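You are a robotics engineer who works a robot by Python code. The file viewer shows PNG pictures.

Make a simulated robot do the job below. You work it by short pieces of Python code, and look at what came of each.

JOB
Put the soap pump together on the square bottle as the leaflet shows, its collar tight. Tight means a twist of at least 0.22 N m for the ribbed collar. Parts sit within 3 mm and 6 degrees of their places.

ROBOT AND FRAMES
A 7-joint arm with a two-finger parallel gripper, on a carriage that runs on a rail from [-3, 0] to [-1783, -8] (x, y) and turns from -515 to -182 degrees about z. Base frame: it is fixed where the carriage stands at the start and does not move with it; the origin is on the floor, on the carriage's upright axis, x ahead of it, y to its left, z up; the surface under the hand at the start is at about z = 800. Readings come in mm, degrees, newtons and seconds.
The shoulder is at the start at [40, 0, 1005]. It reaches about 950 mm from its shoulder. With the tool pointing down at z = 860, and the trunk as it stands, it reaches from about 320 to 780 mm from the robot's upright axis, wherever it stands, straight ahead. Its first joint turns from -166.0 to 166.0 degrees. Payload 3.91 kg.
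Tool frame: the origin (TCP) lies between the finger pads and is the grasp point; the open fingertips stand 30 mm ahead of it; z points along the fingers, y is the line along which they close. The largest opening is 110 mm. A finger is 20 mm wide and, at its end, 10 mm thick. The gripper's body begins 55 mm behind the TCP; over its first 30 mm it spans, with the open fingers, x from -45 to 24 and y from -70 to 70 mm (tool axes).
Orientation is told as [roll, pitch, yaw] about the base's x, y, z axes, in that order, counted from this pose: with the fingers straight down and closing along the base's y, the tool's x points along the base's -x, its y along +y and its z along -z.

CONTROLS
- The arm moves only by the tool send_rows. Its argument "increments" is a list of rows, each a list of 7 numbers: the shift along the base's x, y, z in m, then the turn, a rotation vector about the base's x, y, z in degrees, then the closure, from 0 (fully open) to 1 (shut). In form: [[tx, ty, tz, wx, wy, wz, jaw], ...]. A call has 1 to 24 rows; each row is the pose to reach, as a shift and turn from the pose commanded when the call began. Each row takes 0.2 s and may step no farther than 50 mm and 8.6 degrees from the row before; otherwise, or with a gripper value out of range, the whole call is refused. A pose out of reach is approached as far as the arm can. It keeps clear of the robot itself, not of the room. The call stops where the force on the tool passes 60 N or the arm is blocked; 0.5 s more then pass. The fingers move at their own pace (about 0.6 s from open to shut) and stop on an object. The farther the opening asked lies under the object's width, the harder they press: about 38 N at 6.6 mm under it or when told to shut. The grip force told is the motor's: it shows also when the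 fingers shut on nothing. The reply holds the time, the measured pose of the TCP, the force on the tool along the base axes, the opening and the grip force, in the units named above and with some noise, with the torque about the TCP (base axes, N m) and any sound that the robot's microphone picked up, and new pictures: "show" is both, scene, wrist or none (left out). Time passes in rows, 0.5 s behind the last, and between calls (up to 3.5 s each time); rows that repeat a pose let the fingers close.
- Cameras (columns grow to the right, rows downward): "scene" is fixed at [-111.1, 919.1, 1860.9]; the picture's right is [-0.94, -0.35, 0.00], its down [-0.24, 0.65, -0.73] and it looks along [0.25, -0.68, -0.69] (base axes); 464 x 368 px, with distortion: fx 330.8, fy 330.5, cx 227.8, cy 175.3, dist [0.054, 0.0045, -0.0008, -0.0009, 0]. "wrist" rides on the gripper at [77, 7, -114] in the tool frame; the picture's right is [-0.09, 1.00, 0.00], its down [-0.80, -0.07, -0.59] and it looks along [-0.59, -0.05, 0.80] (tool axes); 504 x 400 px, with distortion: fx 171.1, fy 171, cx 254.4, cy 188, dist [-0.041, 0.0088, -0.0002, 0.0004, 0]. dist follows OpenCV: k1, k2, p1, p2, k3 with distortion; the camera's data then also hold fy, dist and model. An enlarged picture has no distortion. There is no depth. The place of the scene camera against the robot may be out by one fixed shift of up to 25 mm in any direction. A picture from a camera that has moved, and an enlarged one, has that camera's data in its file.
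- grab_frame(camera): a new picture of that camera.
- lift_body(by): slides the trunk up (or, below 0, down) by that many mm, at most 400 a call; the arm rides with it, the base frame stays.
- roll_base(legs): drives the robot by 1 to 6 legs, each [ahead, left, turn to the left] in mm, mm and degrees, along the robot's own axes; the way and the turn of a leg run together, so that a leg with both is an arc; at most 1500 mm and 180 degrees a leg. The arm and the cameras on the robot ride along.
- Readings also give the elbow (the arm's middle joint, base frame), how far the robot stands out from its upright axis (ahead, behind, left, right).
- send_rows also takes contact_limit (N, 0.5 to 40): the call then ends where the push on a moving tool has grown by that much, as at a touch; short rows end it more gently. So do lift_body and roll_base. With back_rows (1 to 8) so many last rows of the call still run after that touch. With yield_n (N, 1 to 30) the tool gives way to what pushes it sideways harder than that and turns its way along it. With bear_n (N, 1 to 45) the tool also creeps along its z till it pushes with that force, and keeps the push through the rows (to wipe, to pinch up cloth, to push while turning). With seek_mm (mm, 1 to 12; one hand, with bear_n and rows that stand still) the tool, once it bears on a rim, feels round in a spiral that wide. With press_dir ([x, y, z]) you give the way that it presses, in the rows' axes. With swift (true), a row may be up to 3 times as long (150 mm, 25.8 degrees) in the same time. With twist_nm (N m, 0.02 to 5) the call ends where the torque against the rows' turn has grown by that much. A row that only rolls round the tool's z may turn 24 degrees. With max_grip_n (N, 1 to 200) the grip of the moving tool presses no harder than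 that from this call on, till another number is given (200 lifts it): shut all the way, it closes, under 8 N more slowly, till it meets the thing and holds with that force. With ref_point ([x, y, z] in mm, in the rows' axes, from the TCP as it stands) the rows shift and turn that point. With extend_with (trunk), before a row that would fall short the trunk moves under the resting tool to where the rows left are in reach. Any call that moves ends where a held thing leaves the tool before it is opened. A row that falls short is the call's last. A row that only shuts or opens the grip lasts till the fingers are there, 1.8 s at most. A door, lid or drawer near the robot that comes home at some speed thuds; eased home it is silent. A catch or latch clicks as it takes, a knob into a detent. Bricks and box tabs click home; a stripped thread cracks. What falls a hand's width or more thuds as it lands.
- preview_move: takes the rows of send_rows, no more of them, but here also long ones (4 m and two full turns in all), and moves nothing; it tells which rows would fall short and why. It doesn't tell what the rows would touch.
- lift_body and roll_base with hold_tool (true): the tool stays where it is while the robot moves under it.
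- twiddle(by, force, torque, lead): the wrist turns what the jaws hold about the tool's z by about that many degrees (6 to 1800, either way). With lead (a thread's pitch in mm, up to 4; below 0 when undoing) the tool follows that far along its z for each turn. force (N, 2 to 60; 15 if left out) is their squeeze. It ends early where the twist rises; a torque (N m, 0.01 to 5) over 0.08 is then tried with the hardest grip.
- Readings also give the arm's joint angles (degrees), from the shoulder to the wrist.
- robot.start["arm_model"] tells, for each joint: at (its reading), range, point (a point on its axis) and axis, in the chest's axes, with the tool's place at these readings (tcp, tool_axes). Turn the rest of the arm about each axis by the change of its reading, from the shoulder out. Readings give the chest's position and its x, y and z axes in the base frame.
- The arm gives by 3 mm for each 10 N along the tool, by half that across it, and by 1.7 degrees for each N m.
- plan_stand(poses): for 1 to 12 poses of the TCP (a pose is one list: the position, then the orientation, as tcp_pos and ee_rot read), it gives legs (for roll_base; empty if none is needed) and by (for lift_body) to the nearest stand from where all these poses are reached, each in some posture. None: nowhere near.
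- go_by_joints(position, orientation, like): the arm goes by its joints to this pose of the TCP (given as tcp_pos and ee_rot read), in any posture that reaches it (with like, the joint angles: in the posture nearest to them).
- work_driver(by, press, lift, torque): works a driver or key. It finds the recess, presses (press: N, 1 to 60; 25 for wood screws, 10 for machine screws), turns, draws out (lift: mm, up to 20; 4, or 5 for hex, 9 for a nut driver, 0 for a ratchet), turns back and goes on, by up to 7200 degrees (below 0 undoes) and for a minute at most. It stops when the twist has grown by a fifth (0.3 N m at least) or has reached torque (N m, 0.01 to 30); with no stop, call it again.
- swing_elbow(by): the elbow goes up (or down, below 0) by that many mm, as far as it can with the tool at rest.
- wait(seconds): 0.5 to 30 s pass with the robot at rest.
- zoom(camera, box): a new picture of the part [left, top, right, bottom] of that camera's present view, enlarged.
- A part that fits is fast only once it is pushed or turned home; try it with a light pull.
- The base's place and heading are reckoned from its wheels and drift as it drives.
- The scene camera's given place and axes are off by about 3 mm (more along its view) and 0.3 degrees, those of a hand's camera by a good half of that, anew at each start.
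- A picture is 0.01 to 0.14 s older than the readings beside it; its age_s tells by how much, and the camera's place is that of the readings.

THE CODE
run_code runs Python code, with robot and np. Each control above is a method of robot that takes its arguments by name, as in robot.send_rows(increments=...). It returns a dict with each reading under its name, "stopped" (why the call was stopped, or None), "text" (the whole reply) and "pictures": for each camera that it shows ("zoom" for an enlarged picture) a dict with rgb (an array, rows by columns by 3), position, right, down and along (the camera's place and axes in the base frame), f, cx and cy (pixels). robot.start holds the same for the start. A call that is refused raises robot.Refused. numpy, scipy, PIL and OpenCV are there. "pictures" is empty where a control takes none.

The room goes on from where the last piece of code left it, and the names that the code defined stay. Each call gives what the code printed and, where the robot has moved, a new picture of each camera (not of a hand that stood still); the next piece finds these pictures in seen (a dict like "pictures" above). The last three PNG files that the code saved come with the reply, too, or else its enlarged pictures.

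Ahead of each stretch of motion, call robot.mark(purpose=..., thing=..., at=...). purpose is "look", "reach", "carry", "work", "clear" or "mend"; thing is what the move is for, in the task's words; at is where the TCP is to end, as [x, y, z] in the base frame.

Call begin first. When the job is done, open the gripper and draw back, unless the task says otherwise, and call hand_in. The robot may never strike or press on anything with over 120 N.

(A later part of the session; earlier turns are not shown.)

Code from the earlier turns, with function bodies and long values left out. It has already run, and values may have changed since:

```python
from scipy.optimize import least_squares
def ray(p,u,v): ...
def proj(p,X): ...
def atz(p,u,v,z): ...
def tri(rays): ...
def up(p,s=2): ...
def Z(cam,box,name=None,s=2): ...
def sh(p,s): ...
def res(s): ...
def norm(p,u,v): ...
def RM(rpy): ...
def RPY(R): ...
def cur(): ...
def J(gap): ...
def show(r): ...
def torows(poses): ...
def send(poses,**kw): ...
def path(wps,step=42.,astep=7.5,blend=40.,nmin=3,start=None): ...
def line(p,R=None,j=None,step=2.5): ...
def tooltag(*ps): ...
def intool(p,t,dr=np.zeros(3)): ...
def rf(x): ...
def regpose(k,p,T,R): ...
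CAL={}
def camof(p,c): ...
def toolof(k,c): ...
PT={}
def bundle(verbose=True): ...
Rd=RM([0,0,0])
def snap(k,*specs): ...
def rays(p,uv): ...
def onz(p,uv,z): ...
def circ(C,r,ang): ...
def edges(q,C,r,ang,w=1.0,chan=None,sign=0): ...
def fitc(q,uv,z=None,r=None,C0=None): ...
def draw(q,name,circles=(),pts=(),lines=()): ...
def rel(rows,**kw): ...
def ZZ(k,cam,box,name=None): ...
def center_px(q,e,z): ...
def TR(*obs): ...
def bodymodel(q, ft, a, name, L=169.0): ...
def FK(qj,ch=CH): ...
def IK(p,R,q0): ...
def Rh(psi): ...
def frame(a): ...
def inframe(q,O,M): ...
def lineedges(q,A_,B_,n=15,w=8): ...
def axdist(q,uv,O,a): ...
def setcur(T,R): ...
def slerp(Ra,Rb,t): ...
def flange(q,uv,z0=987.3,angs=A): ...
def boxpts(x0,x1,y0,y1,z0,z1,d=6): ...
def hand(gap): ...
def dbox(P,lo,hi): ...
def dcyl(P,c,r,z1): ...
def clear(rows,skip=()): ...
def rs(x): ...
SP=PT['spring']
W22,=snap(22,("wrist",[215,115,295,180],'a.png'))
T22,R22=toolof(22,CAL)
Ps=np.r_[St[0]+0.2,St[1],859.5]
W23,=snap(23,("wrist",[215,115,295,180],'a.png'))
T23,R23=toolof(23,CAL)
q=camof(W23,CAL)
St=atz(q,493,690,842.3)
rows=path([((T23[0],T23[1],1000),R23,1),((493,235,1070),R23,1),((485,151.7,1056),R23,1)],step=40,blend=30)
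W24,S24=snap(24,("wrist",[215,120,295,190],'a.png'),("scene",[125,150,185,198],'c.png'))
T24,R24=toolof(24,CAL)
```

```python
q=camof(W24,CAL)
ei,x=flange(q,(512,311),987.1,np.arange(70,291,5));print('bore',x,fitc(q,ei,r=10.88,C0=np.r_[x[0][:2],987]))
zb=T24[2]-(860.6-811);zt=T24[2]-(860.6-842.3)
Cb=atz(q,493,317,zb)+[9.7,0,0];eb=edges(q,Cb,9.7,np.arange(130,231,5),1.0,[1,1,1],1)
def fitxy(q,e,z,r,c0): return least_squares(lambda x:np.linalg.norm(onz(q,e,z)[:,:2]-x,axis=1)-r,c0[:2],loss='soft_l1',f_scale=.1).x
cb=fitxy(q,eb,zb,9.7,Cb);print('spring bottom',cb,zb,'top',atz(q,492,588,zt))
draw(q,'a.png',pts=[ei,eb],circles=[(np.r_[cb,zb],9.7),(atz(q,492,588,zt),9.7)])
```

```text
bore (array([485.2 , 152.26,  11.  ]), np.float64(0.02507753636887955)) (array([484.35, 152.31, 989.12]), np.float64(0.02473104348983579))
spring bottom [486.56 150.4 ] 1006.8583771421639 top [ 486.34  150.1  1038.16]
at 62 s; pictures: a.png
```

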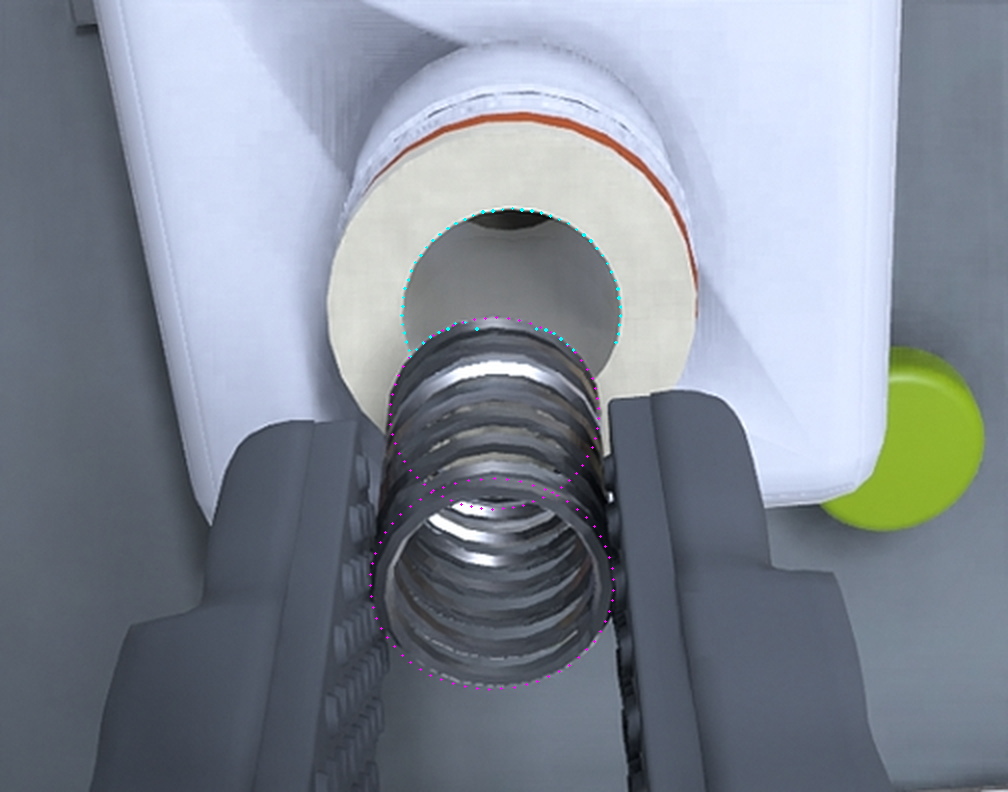

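```python
r=rel([(-0.7,1.0,-4,0,0,0,1.),(-1.3,1.9,-10,0,0,0,1.),(-1.3,1.9,-14.5,0,0,0,1.),(-1.3,1.9,-16,0,0,0,1.)])
W25,S25=snap(25,("wrist",[215,120,295,190],'a.png'),("scene",[125,150,185,198],'c.png'))
T25,R25=toolof(25,CAL);q=camof(W25,CAL);print(T25,RPY(R25))
def flange2(q,C,ai,ao,z=None):
    ei=edges(q,C,11,ai,1.2,[1,1,1],1);eo=edges(q,C,18.6,ao,1.2)
    def rs(x): return np.r_[np.linalg.norm(onz(q,eo,C[2])[:,:2]-x,axis=1)-18.6,np.linalg.norm(onz(q,ei,C[2])[:,:2]-x,axis=1)-11]
    return least_squares(rs,C[:2],loss='soft_l1',f_scale=.1).x,ei,eo
zf=T25[2]+16-T24[2]+987.1
c,ei,eo=flange2(q,np.array([485.2,152.2,zf]),np.arange(130,231,4),np.r_[np.arange(-115,-70,3),np.arange(70,100,3)])
sb=T25+np.r_[cb,zb]-T24;print('bore',c,zf,'spring',sb)
draw(q,'a.png',pts=[ei,eo],circles=[(np.r_[c,zf],11),(np.r_[c,zf],18.6)])
```

```text
{'stopped': None, 'time_s': 63.0, 'tcp_pos': [482.3, 151.4, 1040.3], 'ee_rot': [0.1, 0.5, 0.3], 'force': [-1.0, 0.0, -0.1], 'ft_torque': [-0.01, 0.03, -0.01], 'finger_gap': 18.6, 'grip_force': 9.6, 'joint angles': [-23.1, 13.9, -5.1, 101.2, 1.6, 65.2, 17.2]}
   []
cam in tool [  75.67    8.29 -115.53]
[ 482.93  152.21 1040.95] [0.14 0.43 0.25]
bore [484.08 152.38] 987.5961204657611 spring [484.1  152.46 991.35]
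at 63 s; pictures: scene, wrist, c.png, a.png
```

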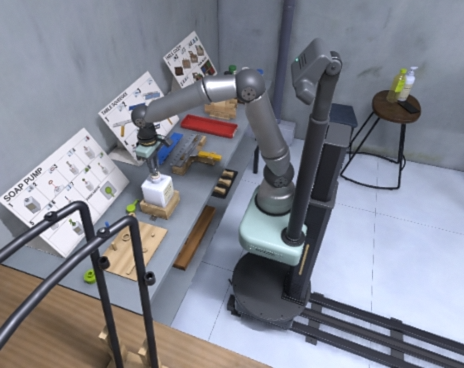

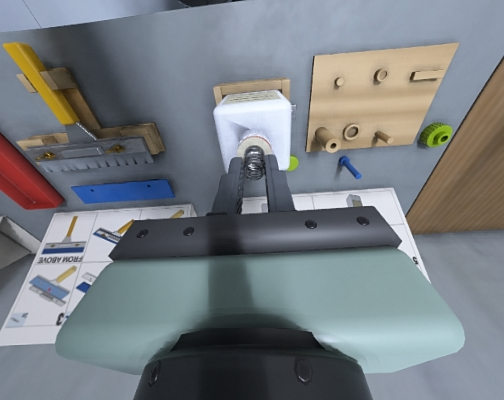

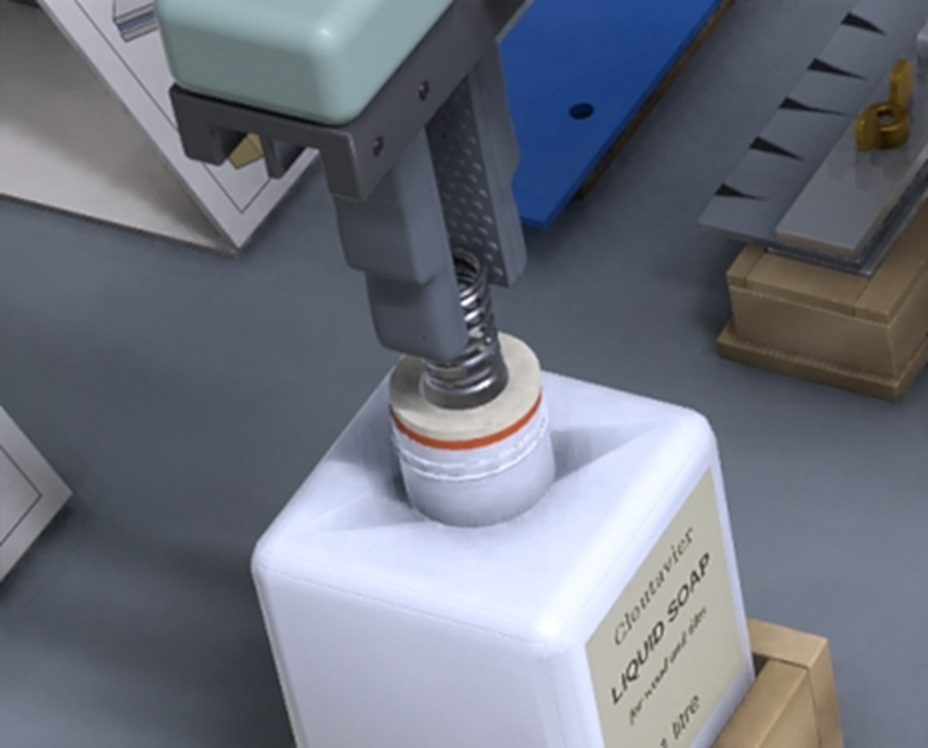

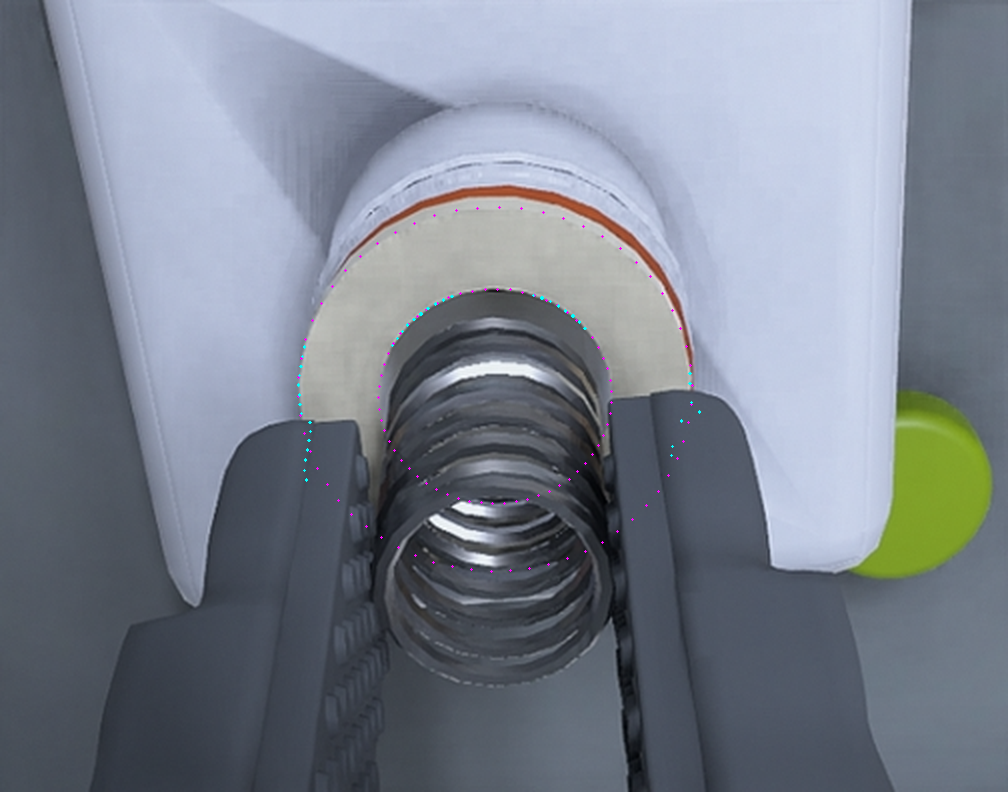

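```python
r=rel([(0,0,z,0,0,0,1.) for z in (-2,-4,-6,-9,-13,-17,-20.5,-22.5,-23.5)],contact_limit=2)
W26,S26=snap(26,("wrist",[215,120,295,190],'a.png'),("scene",[125,150,185,198],'c.png'))
```

```text
{'stopped': None, 'time_s': 65.1, 'tcp_pos': [483.1, 151.5, 1017.6], 'ee_rot': [0.1, 0.5, 0.3], 'force': [0.0, 0.3, -0.2], 'ft_torque': [0.02, 0.01, 0.01], 'finger_gap': 18.6, 'grip_force': 10.0, 'joint angles': [-22.9, 15.2, -5.0, 103.5, 1.8, 61.6, 17.0]}
   []
cam in tool [  75.07    6.09 -114.04]
at 65 s; pictures: scene, wrist, a.png, c.png
```

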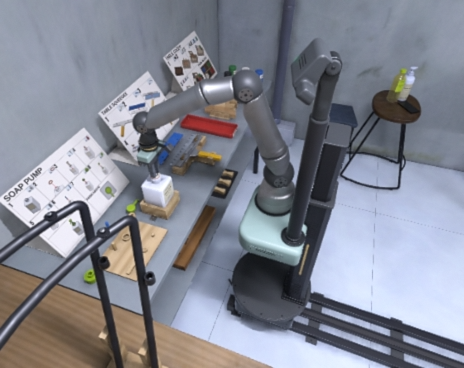

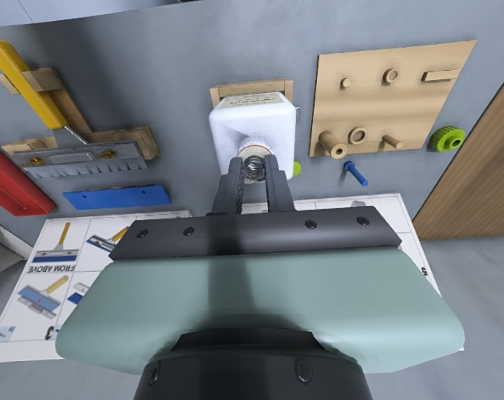

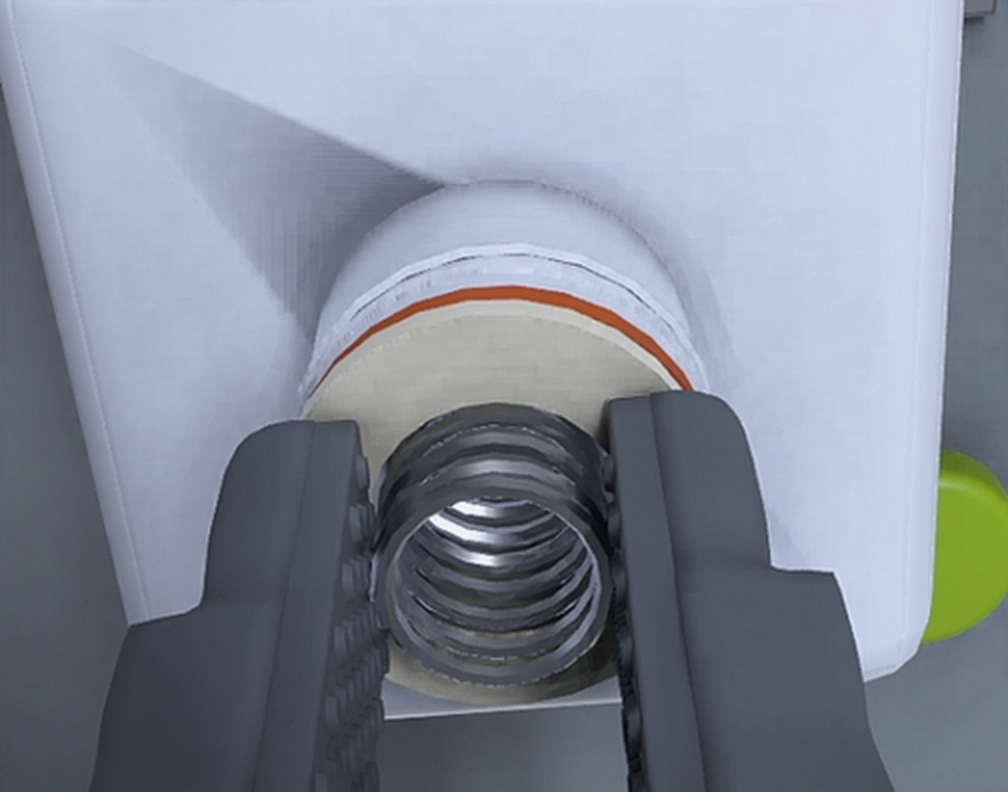

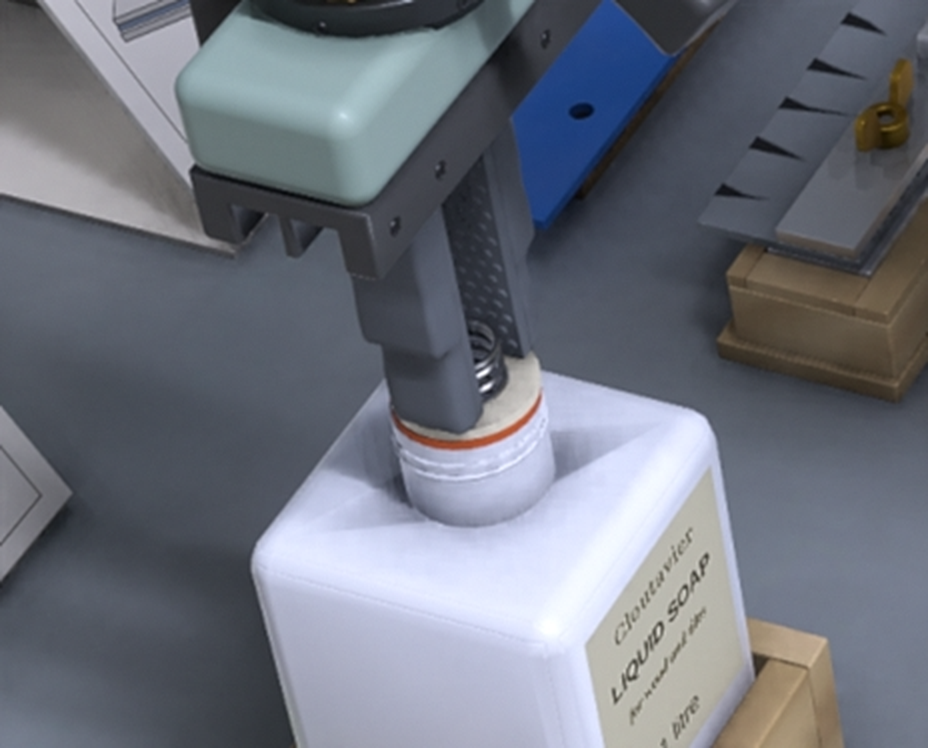

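```python
robot.mark(purpose="clear",thing="spring",at=[487,155,1045])
r=rel([(0,0,0,0,0,0,J(25))])
W27,=snap(27,("wrist",[215,120,295,190],'a.png'))
B=PT['blue'];T27,R27=toolof(27,CAL);setcur(T27,RM([0.15,0.4,0.3]))
robot.mark(purpose="reach",thing="blue piston",at=[float(B[0]),float(B[1]),887])
rows=path([(T27+[4,5,32],Rd,J(25)),((575,305,1035),Rd,J(24)),((B[0],B[1],970),Rd,J(24)),((B[0],B[1],916),Rd,J(24))],step=42,blend=25);clear(rows[1:])
r=send(rows)
W28,S28=snap(28,("wrist",[215,105,295,180],'b.png'),("scene",[125,160,185,208],'c.png'))
T28,R28=toolof(28,CAL);q=camof(W28,CAL);print(T28,RPY(R28))
draw(q,'b.png',circles=[(B,5.7),(np.r_[B[:2],814],10)])
```

```text
{'stopped': None, 'time_s': 65.7, 'tcp_pos': [483.1, 151.5, 1017.6], 'ee_rot': [0.1, 0.5, 0.3], 'force': [-0.5, -0.4, 0.2], 'ft_torque': [0.01, 0.03, 0.02], 'finger_gap': 24.6, 'grip_force': 0.2, 'joint angles': [-22.9, 15.2, -5.0, 103.5, 1.8, 61.6, 17.0]}
   []
cam in tool [  75.07    6.09 -114.04]
near: {('piston', 'fing'): (12.4, 8)}
{'stopped': None, 'time_s': 68.1, 'tcp_pos': [599.1, 349.1, 916.1], 'ee_rot': [0.0, -0.1, -0.1], 'force': [-0.1, 1.1, 0.0], 'ft_torque': [0.01, 0.02, 0.02], 'finger_gap': 24.6, 'grip_force': 0.0, 'joint angles': [-33.7, 49.2, -3.2, 63.6, 2.5, 67.2, 30.7]}
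   []
cam in tool [  76.31    6.77 -114.13]
[599.3  349.07 915.99] [-0.04 -0.05 -0.13]
at 68 s; pictures: scene, wrist, a.png, c.png, b.png
```

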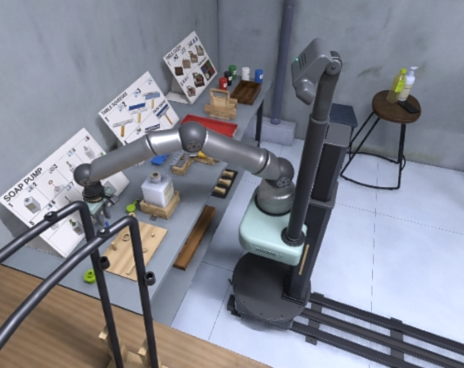

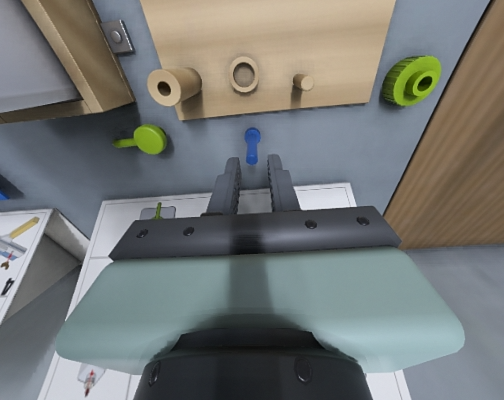

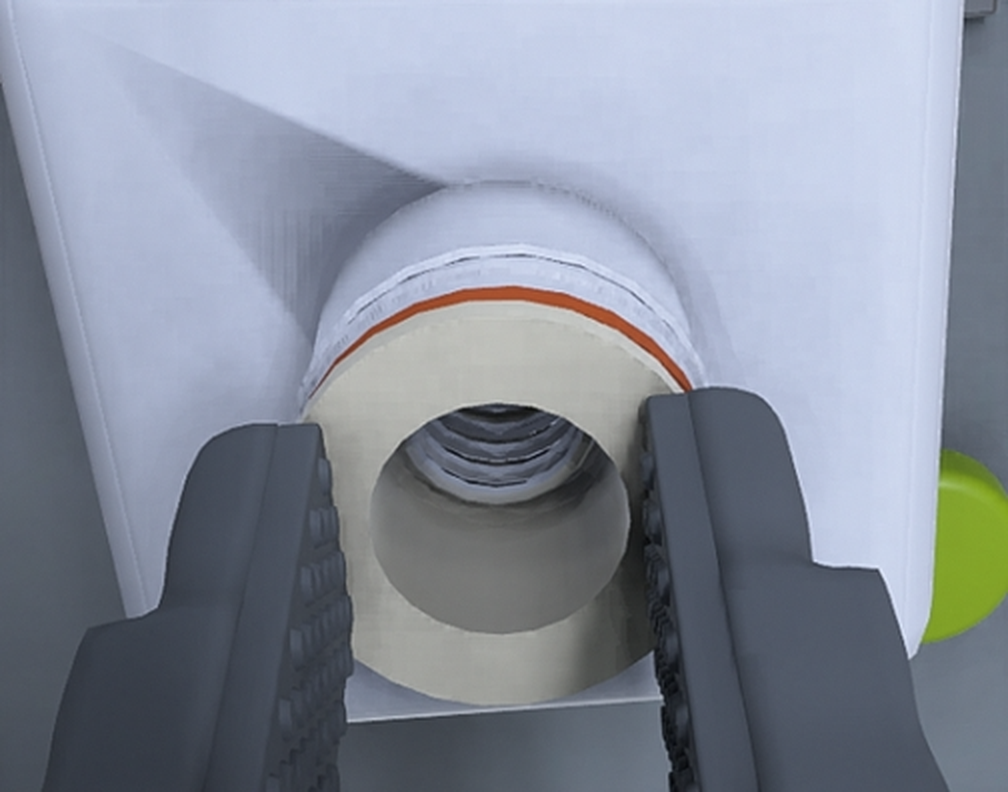

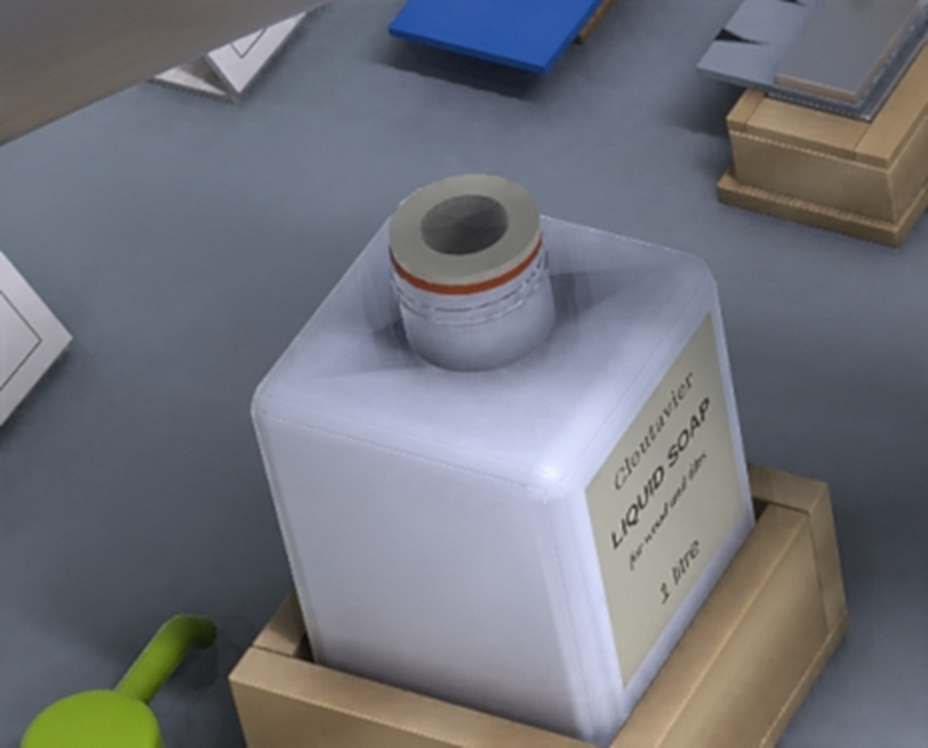

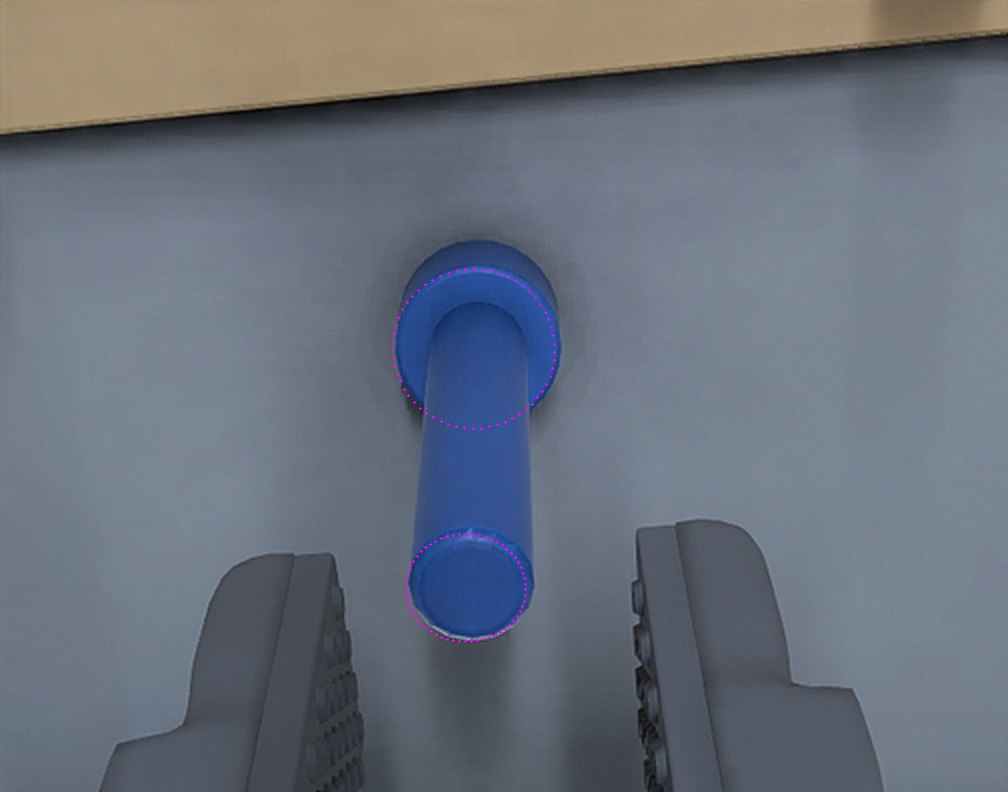

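```python
W28c=ZZ(28,"wrist",[372,45,452,118],'b.png');W28h=ZZ(28,"wrist",[100,108,180,168],'c.png');W28p=ZZ(28,"wrist",[135,45,325,120])
Bt=atz(q,472.5,585,876.7);Bs=atz(q,478.5,347,814);print(Bt,Bs)
setcur(T28,Rd)
Pb=np.r_[Bt[:2],886.]
rows=[(Pb+[0,1,24],Rd,J(24)),(Pb+[0,0,14],Rd,J(24)),(Pb+[0,0,5],Rd,J(20)),(Pb,Rd,J(18)),(Pb,Rd,J(15)),(Pb,Rd,1.),(Pb,Rd,1.),(Pb,Rd,1.)]
r=send(rows,max_grip_n=12)
W29,=snap(29,("wrist",[215,115,295,190],'a.png'))
```

```text
[599.45 346.96 876.7 ] [599.27 346.94 814.  ]
{'stopped': None, 'time_s': 70.2, 'tcp_pos': [598.8, 347.2, 884.5], 'ee_rot': [0.0, 0.0, -0.1], 'force': [-1.3, -0.4, -0.2], 'ft_torque': [0.01, 0.01, 0.03], 'finger_gap': 10.8, 'grip_force': 12.2, 'joint angles': [-33.4, 50.7, -3.1, 65.8, 2.6, 63.6, 30.4]}
   []
cam in tool [  76.01    5.77 -115.7 ]
at 70 s; pictures: scene, wrist, b.png, c.png, a.png
```

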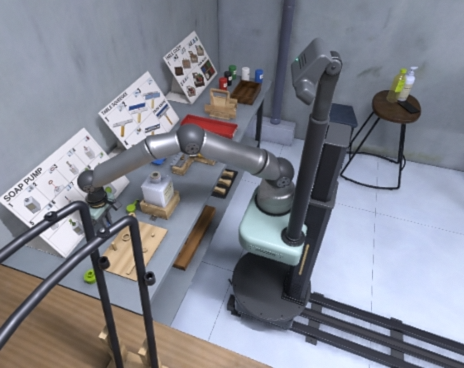

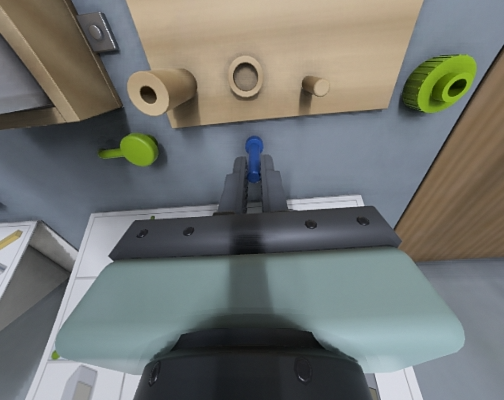

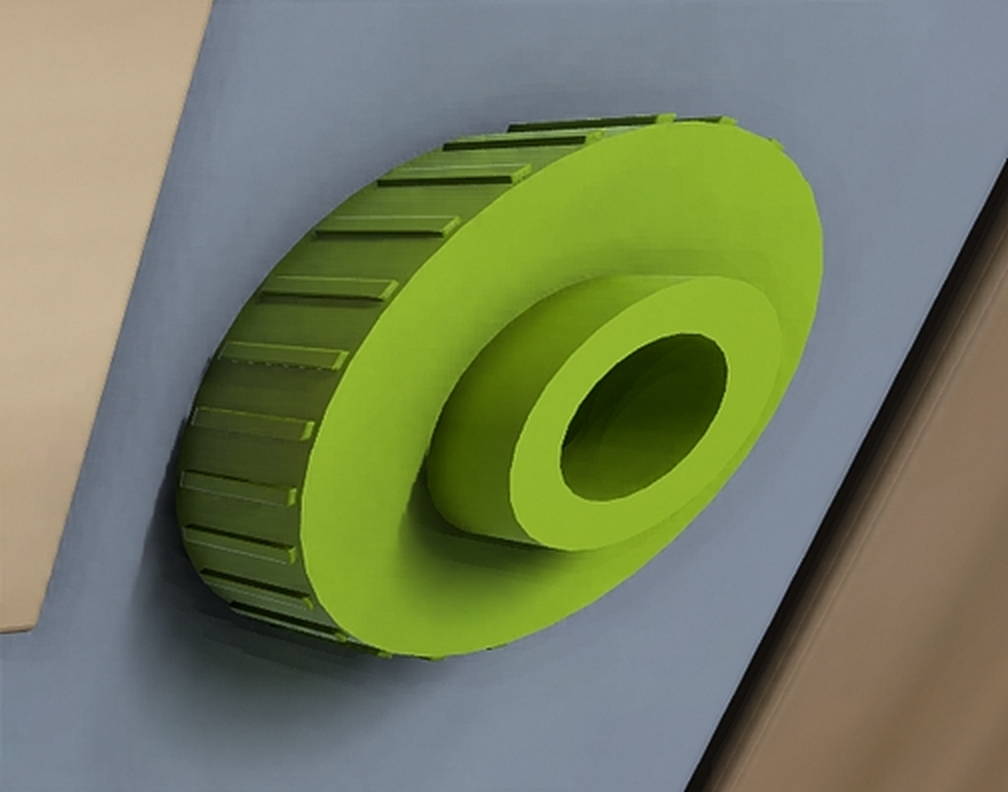

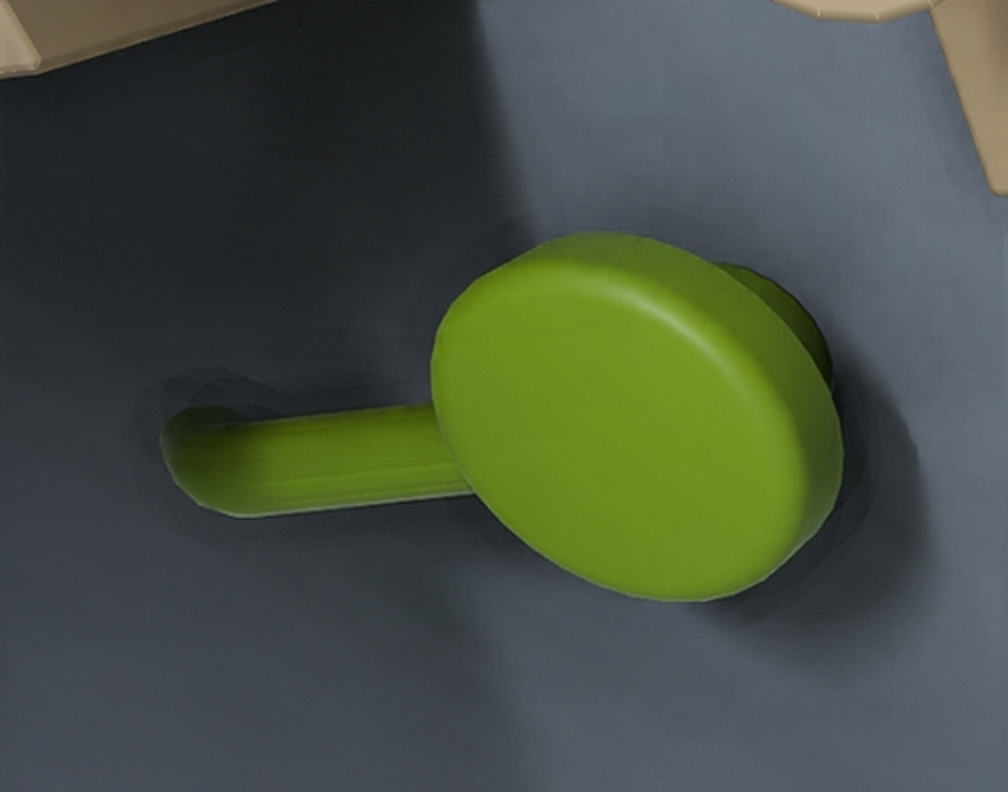

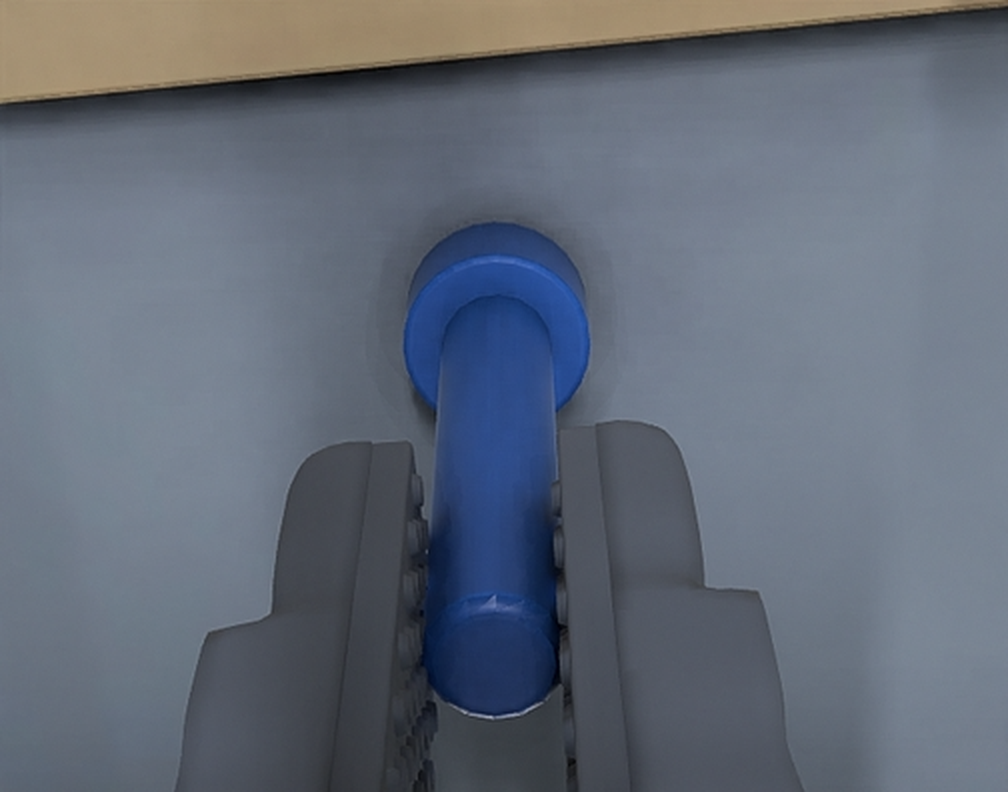

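```python
T29,R29=toolof(29,CAL);q=camof(W29,CAL);print(T29)
C=atz(q,497,342,814);ep=edges(q,C,10.2,np.arange(60,301,6),.8);xp,m=fitc(q,ep,814);print(xp,m,R29.T@(np.r_[xp[:2],814]-T29),R29.T@(atz(q,491,661,876.7)-T29))
PS_tool=R29.T@(np.r_[xp[:2],814]-T29)
robot.mark(purpose="carry",thing="blue piston",at=[485.3,151.8,1051])
setcur(T29,Rd)
rows=path([((T29[0]-3,T29[1]-5,1010),Rd,1),((525,220,1108),Rd,1),((485.3,151.8,1092),Rd,1)],step=40,blend=30)
r=send(rows)
W30,S30=snap(30,("wrist",[220,100,290,165],'a.png'),("scene",[125,145,185,193],'c.png'))
T30,R30=toolof(30,CAL);print(T30,RPY(R30))
```

```text
[599.26 346.7  885.24]
[600.   346.77  10.19] 0.029968856008306233 [-0.66  0.11 71.25] [-0.73 -0.26  8.55]
{'stopped': None, 'time_s': 73.0, 'tcp_pos': [483.8, 148.9, 1092.4], 'ee_rot': [0.1, -0.1, 0.0], 'force': [0.5, 0.2, -0.6], 'ft_torque': [-0.02, -0.01, -0.01], 'finger_gap': 10.8, 'grip_force': 11.8, 'joint angles': [-23.5, 11.7, -5.9, 95.9, 1.2, 72.4, 17.4]}
   []
cam in tool [  75.1     6.3  -115.02]
[ 484.64  148.62 1092.76] [ 0.04 -0.09 -0.03]
at 73 s; pictures: scene, wrist, a.png, c.png
```

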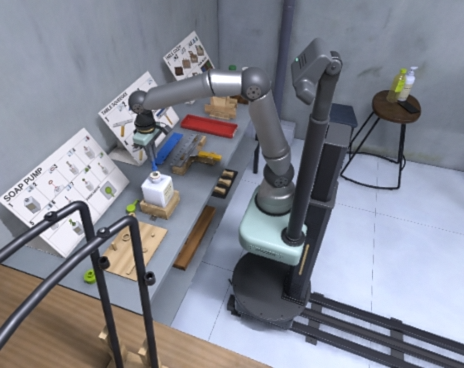

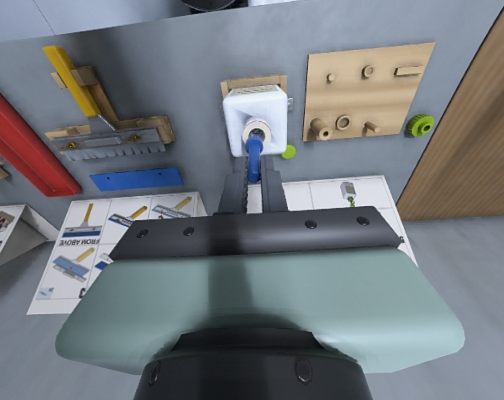

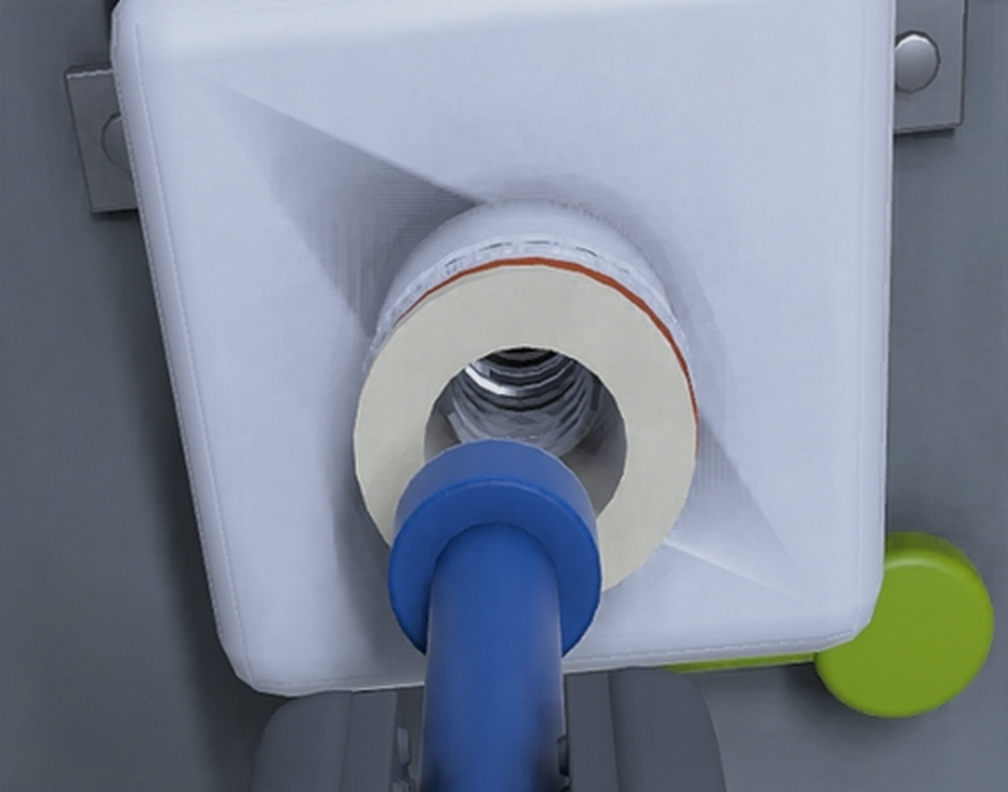

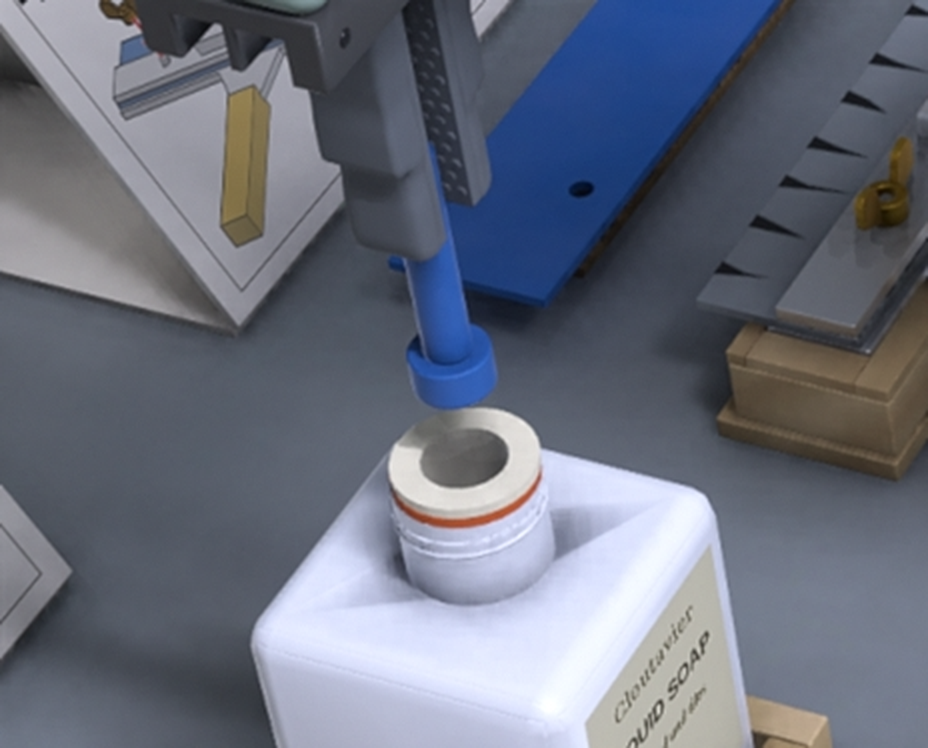

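```python
q=camof(W30,CAL)
ei,x=flange(q,(525,443),987.1,np.arange(70,261,5));print('bore',x,fitc(q,ei,r=11,C0=np.r_[x[0][:2],987]))
C=T30+R30@PS_tool;ep=edges(q,C,10.2,np.arange(60,301,6),.7);xp,m=fitc(q,ep,C[2]);print('piston',xp,m,C)
d=x[0][:2]-xp[:2];dz=-(C[2]-11.5-987.1)+3;print(d,dz)
r=rel([(d[0]*.5,d[1]*.5,-4,0,0,0,1.),(d[0],d[1],-11,0,0,0,1.),(d[0],d[1],dz+2.5,0,0,0,1.),(d[0],d[1],dz,0,0,0,1.)])
W31,S31=snap(31,("wrist",[220,105,290,170],'a.png'),("scene",[125,145,185,193],'c.png'))
T31,R31=toolof(31,CAL);q=camof(W31,CAL);print(T31,RPY(R31))
zf=T31[2]-dz-T30[2]+987.1
c,ei,eo=flange2(q,np.array([x[0][0],x[0][1],zf]),np.arange(140,221,4),np.r_[np.arange(-115,-30,3),np.arange(30,100,3)])
print('bore',c,zf,'piston',T31+R31@R30.T@(np.r_[xp[:2],C[2]]-T30))
draw(q,'a.png',pts=[ei,eo],circles=[(np.r_[c,zf],11),(np.r_[c,zf],18.6)])
```

```text
bore (array([485.38, 152.04,  11.  ]), np.float64(0.01945287513097682)) (array([485.34, 152.05, 987.21]), np.float64(0.01950944481565564))
piston [485.4 148.7  10.2] 0.038469648708477244 [ 485.41  148.77 1021.51]
[-0.02  3.34] -19.913184383723205
{'stopped': None, 'time_s': 74.1, 'tcp_pos': [486.0, 153.5, 1072.1], 'ee_rot': [0.0, 0.0, -0.1], 'force': [-0.1, 0.6, -0.8], 'ft_torque': [0.01, -0.02, -0.02], 'finger_gap': 10.8, 'grip_force': 12.0, 'joint angles': [-23.9, 12.8, -5.6, 97.8, 1.2, 69.6, 18.0]}
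   []
cam in tool [  76.81    7.37 -114.1 ]
[ 485.95  153.76 1071.98] [-0.06  0.04 -0.11]
bore [486.03 151.76] 986.2321588323731 piston [ 486.56  153.73 1000.73]
at 74 s; pictures: scene, wrist, c.png, a.png
```

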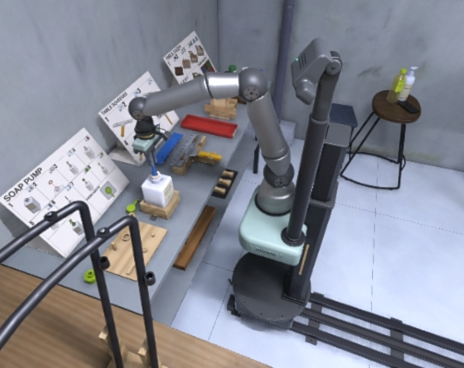

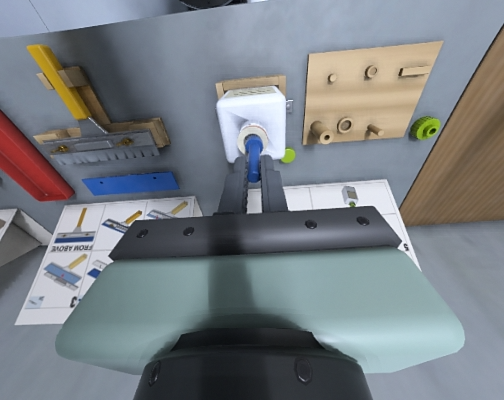

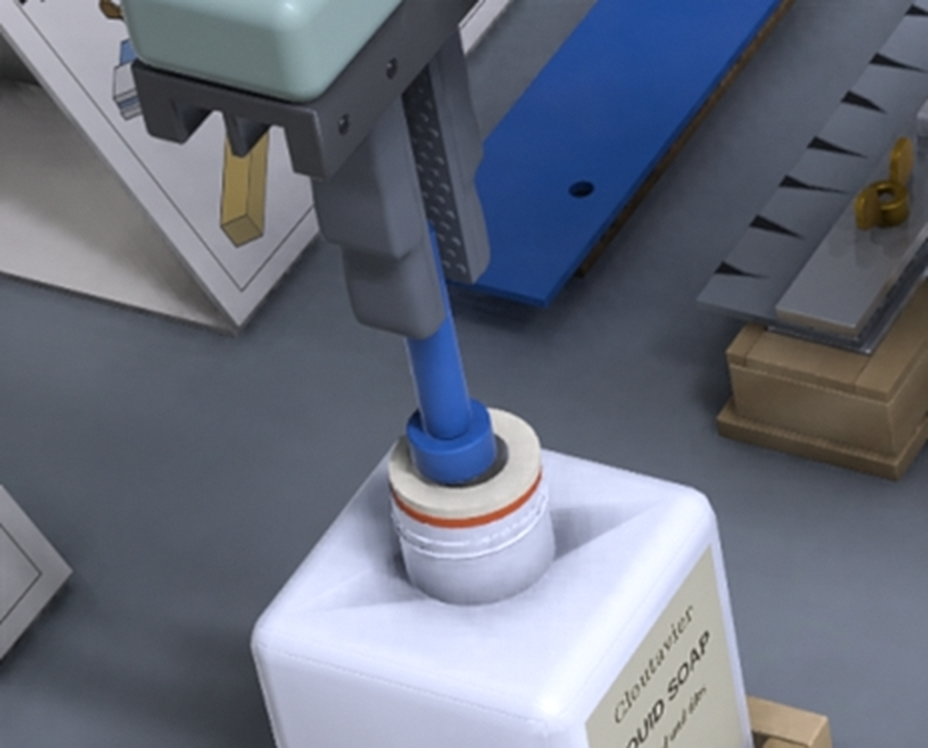

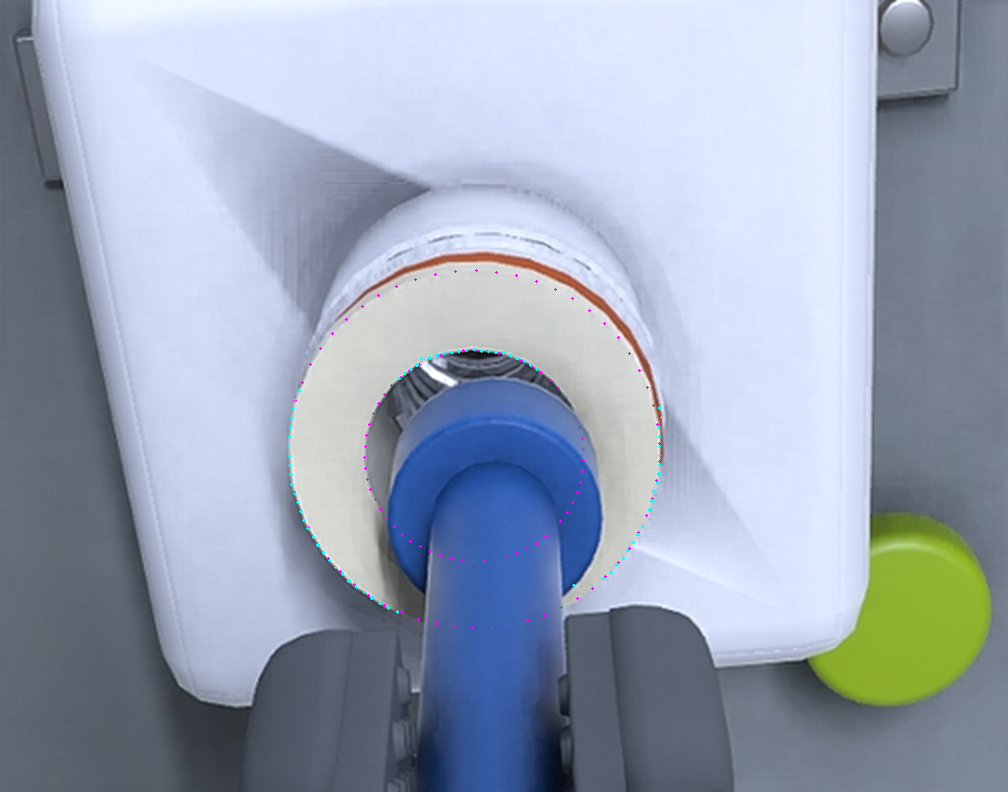

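```python
def check(k,zf,box,tool_pt):
    W,=snap(k,("wrist",box,None));T,R=toolof(k,CAL);q=camof(W,CAL)
    zf=T[2]+zf
    c=np.array([485.5,151.9])
    for it in range(2): c,ei,eo=flange2(q,np.r_[c,zf],np.arange(150,211,4),np.r_[np.arange(-115,-50,3),np.arange(50,100,3)])
    P=T+R@tool_pt;print('bore',c,zf,'part',P,'d',c-P[:2],RPY(R))
    draw(q,'a.png',pts=[ei,eo],circles=[(np.r_[c,zf],11),(np.r_[c,zf],18.6)]);return W,c-P[:2]
PS_tool=R30.T@(np.r_[xp[:2],C[2]]-T30)
h=zf-T31[2]
r=rel([(-0.3,-1.0,-0.6,0,0,0,1.),(-0.5,-1.9,-1.2,0,0,0,1.)])
W32,d=check(32,h+1.2,[220,105,290,170],PS_tool)
```

```text
{'stopped': None, 'time_s': 74.8, 'tcp_pos': [483.9, 151.8, 1071.7], 'ee_rot': [0.0, 0.0, 0.0], 'force': [-0.1, 0.7, 1.2], 'ft_torque': [0.0, -0.01, 0.0], 'finger_gap': 10.8, 'grip_force': 12.4, 'joint angles': [-23.8, 12.5, -5.7, 98.1, 1.2, 69.4, 17.8]}
   []
cam in tool [  75.4    8.  -115.3]
bore [485.44 152.51] 987.6332930504915 part [ 485.18  152.45 1000.93] d [0.27 0.05] [-0.    0.03 -0.05]
at 75 s; pictures: scene, wrist, a.png
```

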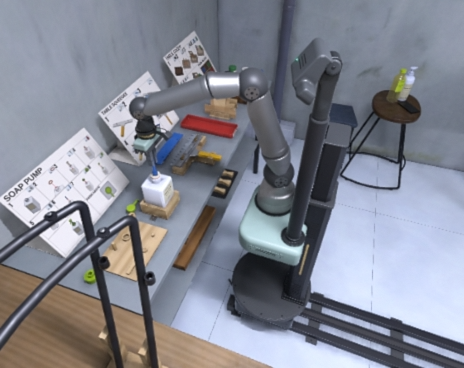

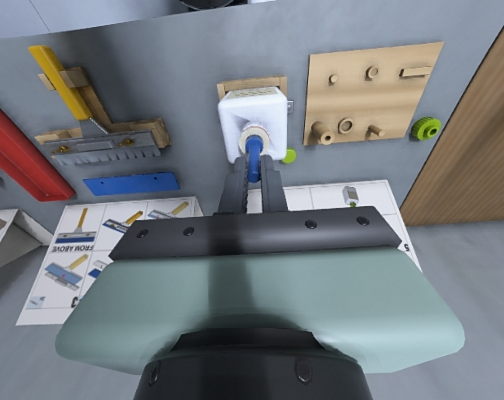

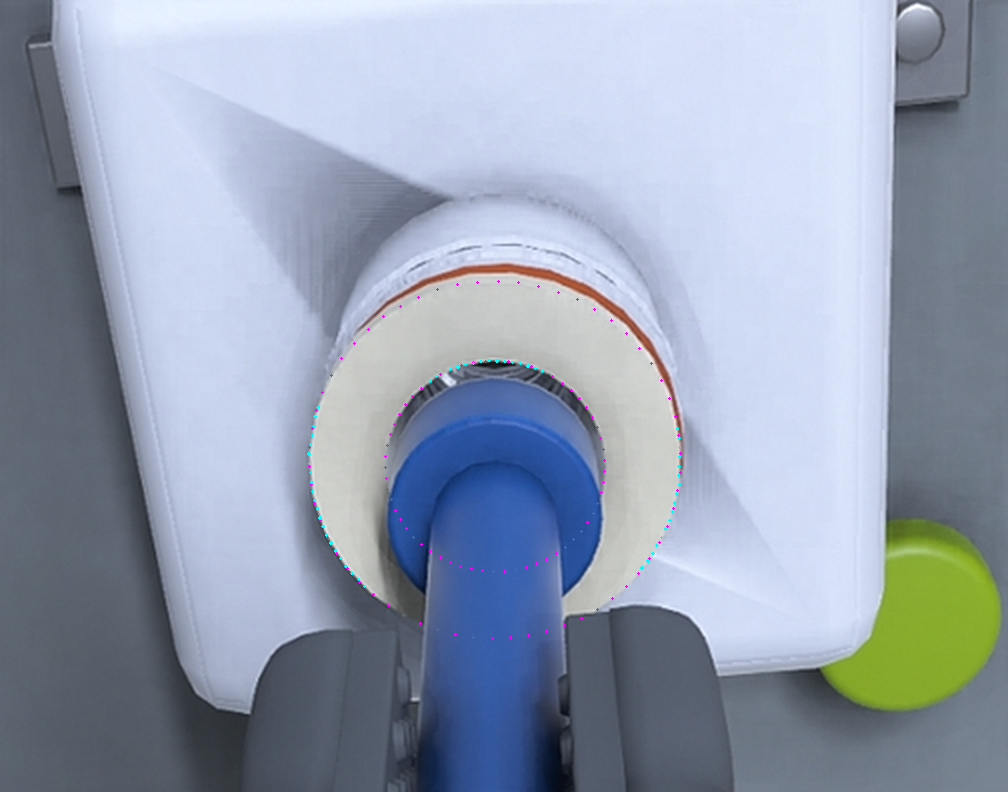

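```python
r=rel([(0.2,0,z,0,0,0,1.) for z in (-1.2,-2.5,-4,-6.5,-10,-13.5,-16,-17.7,-19,-20,-21,-22,-23,-24,-25)],contact_limit=2)
W33,S33=snap(33,("wrist",[220,115,290,180],'a.png'),("scene",[125,150,185,198],'c.png'))
```

```text
{'stopped': "stopped in row 12: the force on the tool changed by as much as was asked; the commanded pose now lies on the row's line, as far along as the tool got", 'time_s': 77.7, 'tcp_pos': [485.4, 151.6, 1053.0], 'ee_rot': [0.0, 0.0, -0.1], 'force': [0.3, -0.2, 1.0], 'ft_torque': [-0.01, 0.0, 0.01], 'finger_gap': 10.8, 'grip_force': 12.5, 'joint angles': [-23.6, 13.5, -5.6, 100.1, 1.3, 66.5, 17.7]}
   []
cam in tool [  76.11    7.37 -114.2 ]
at 78 s; pictures: scene, wrist, a.png, c.png
```

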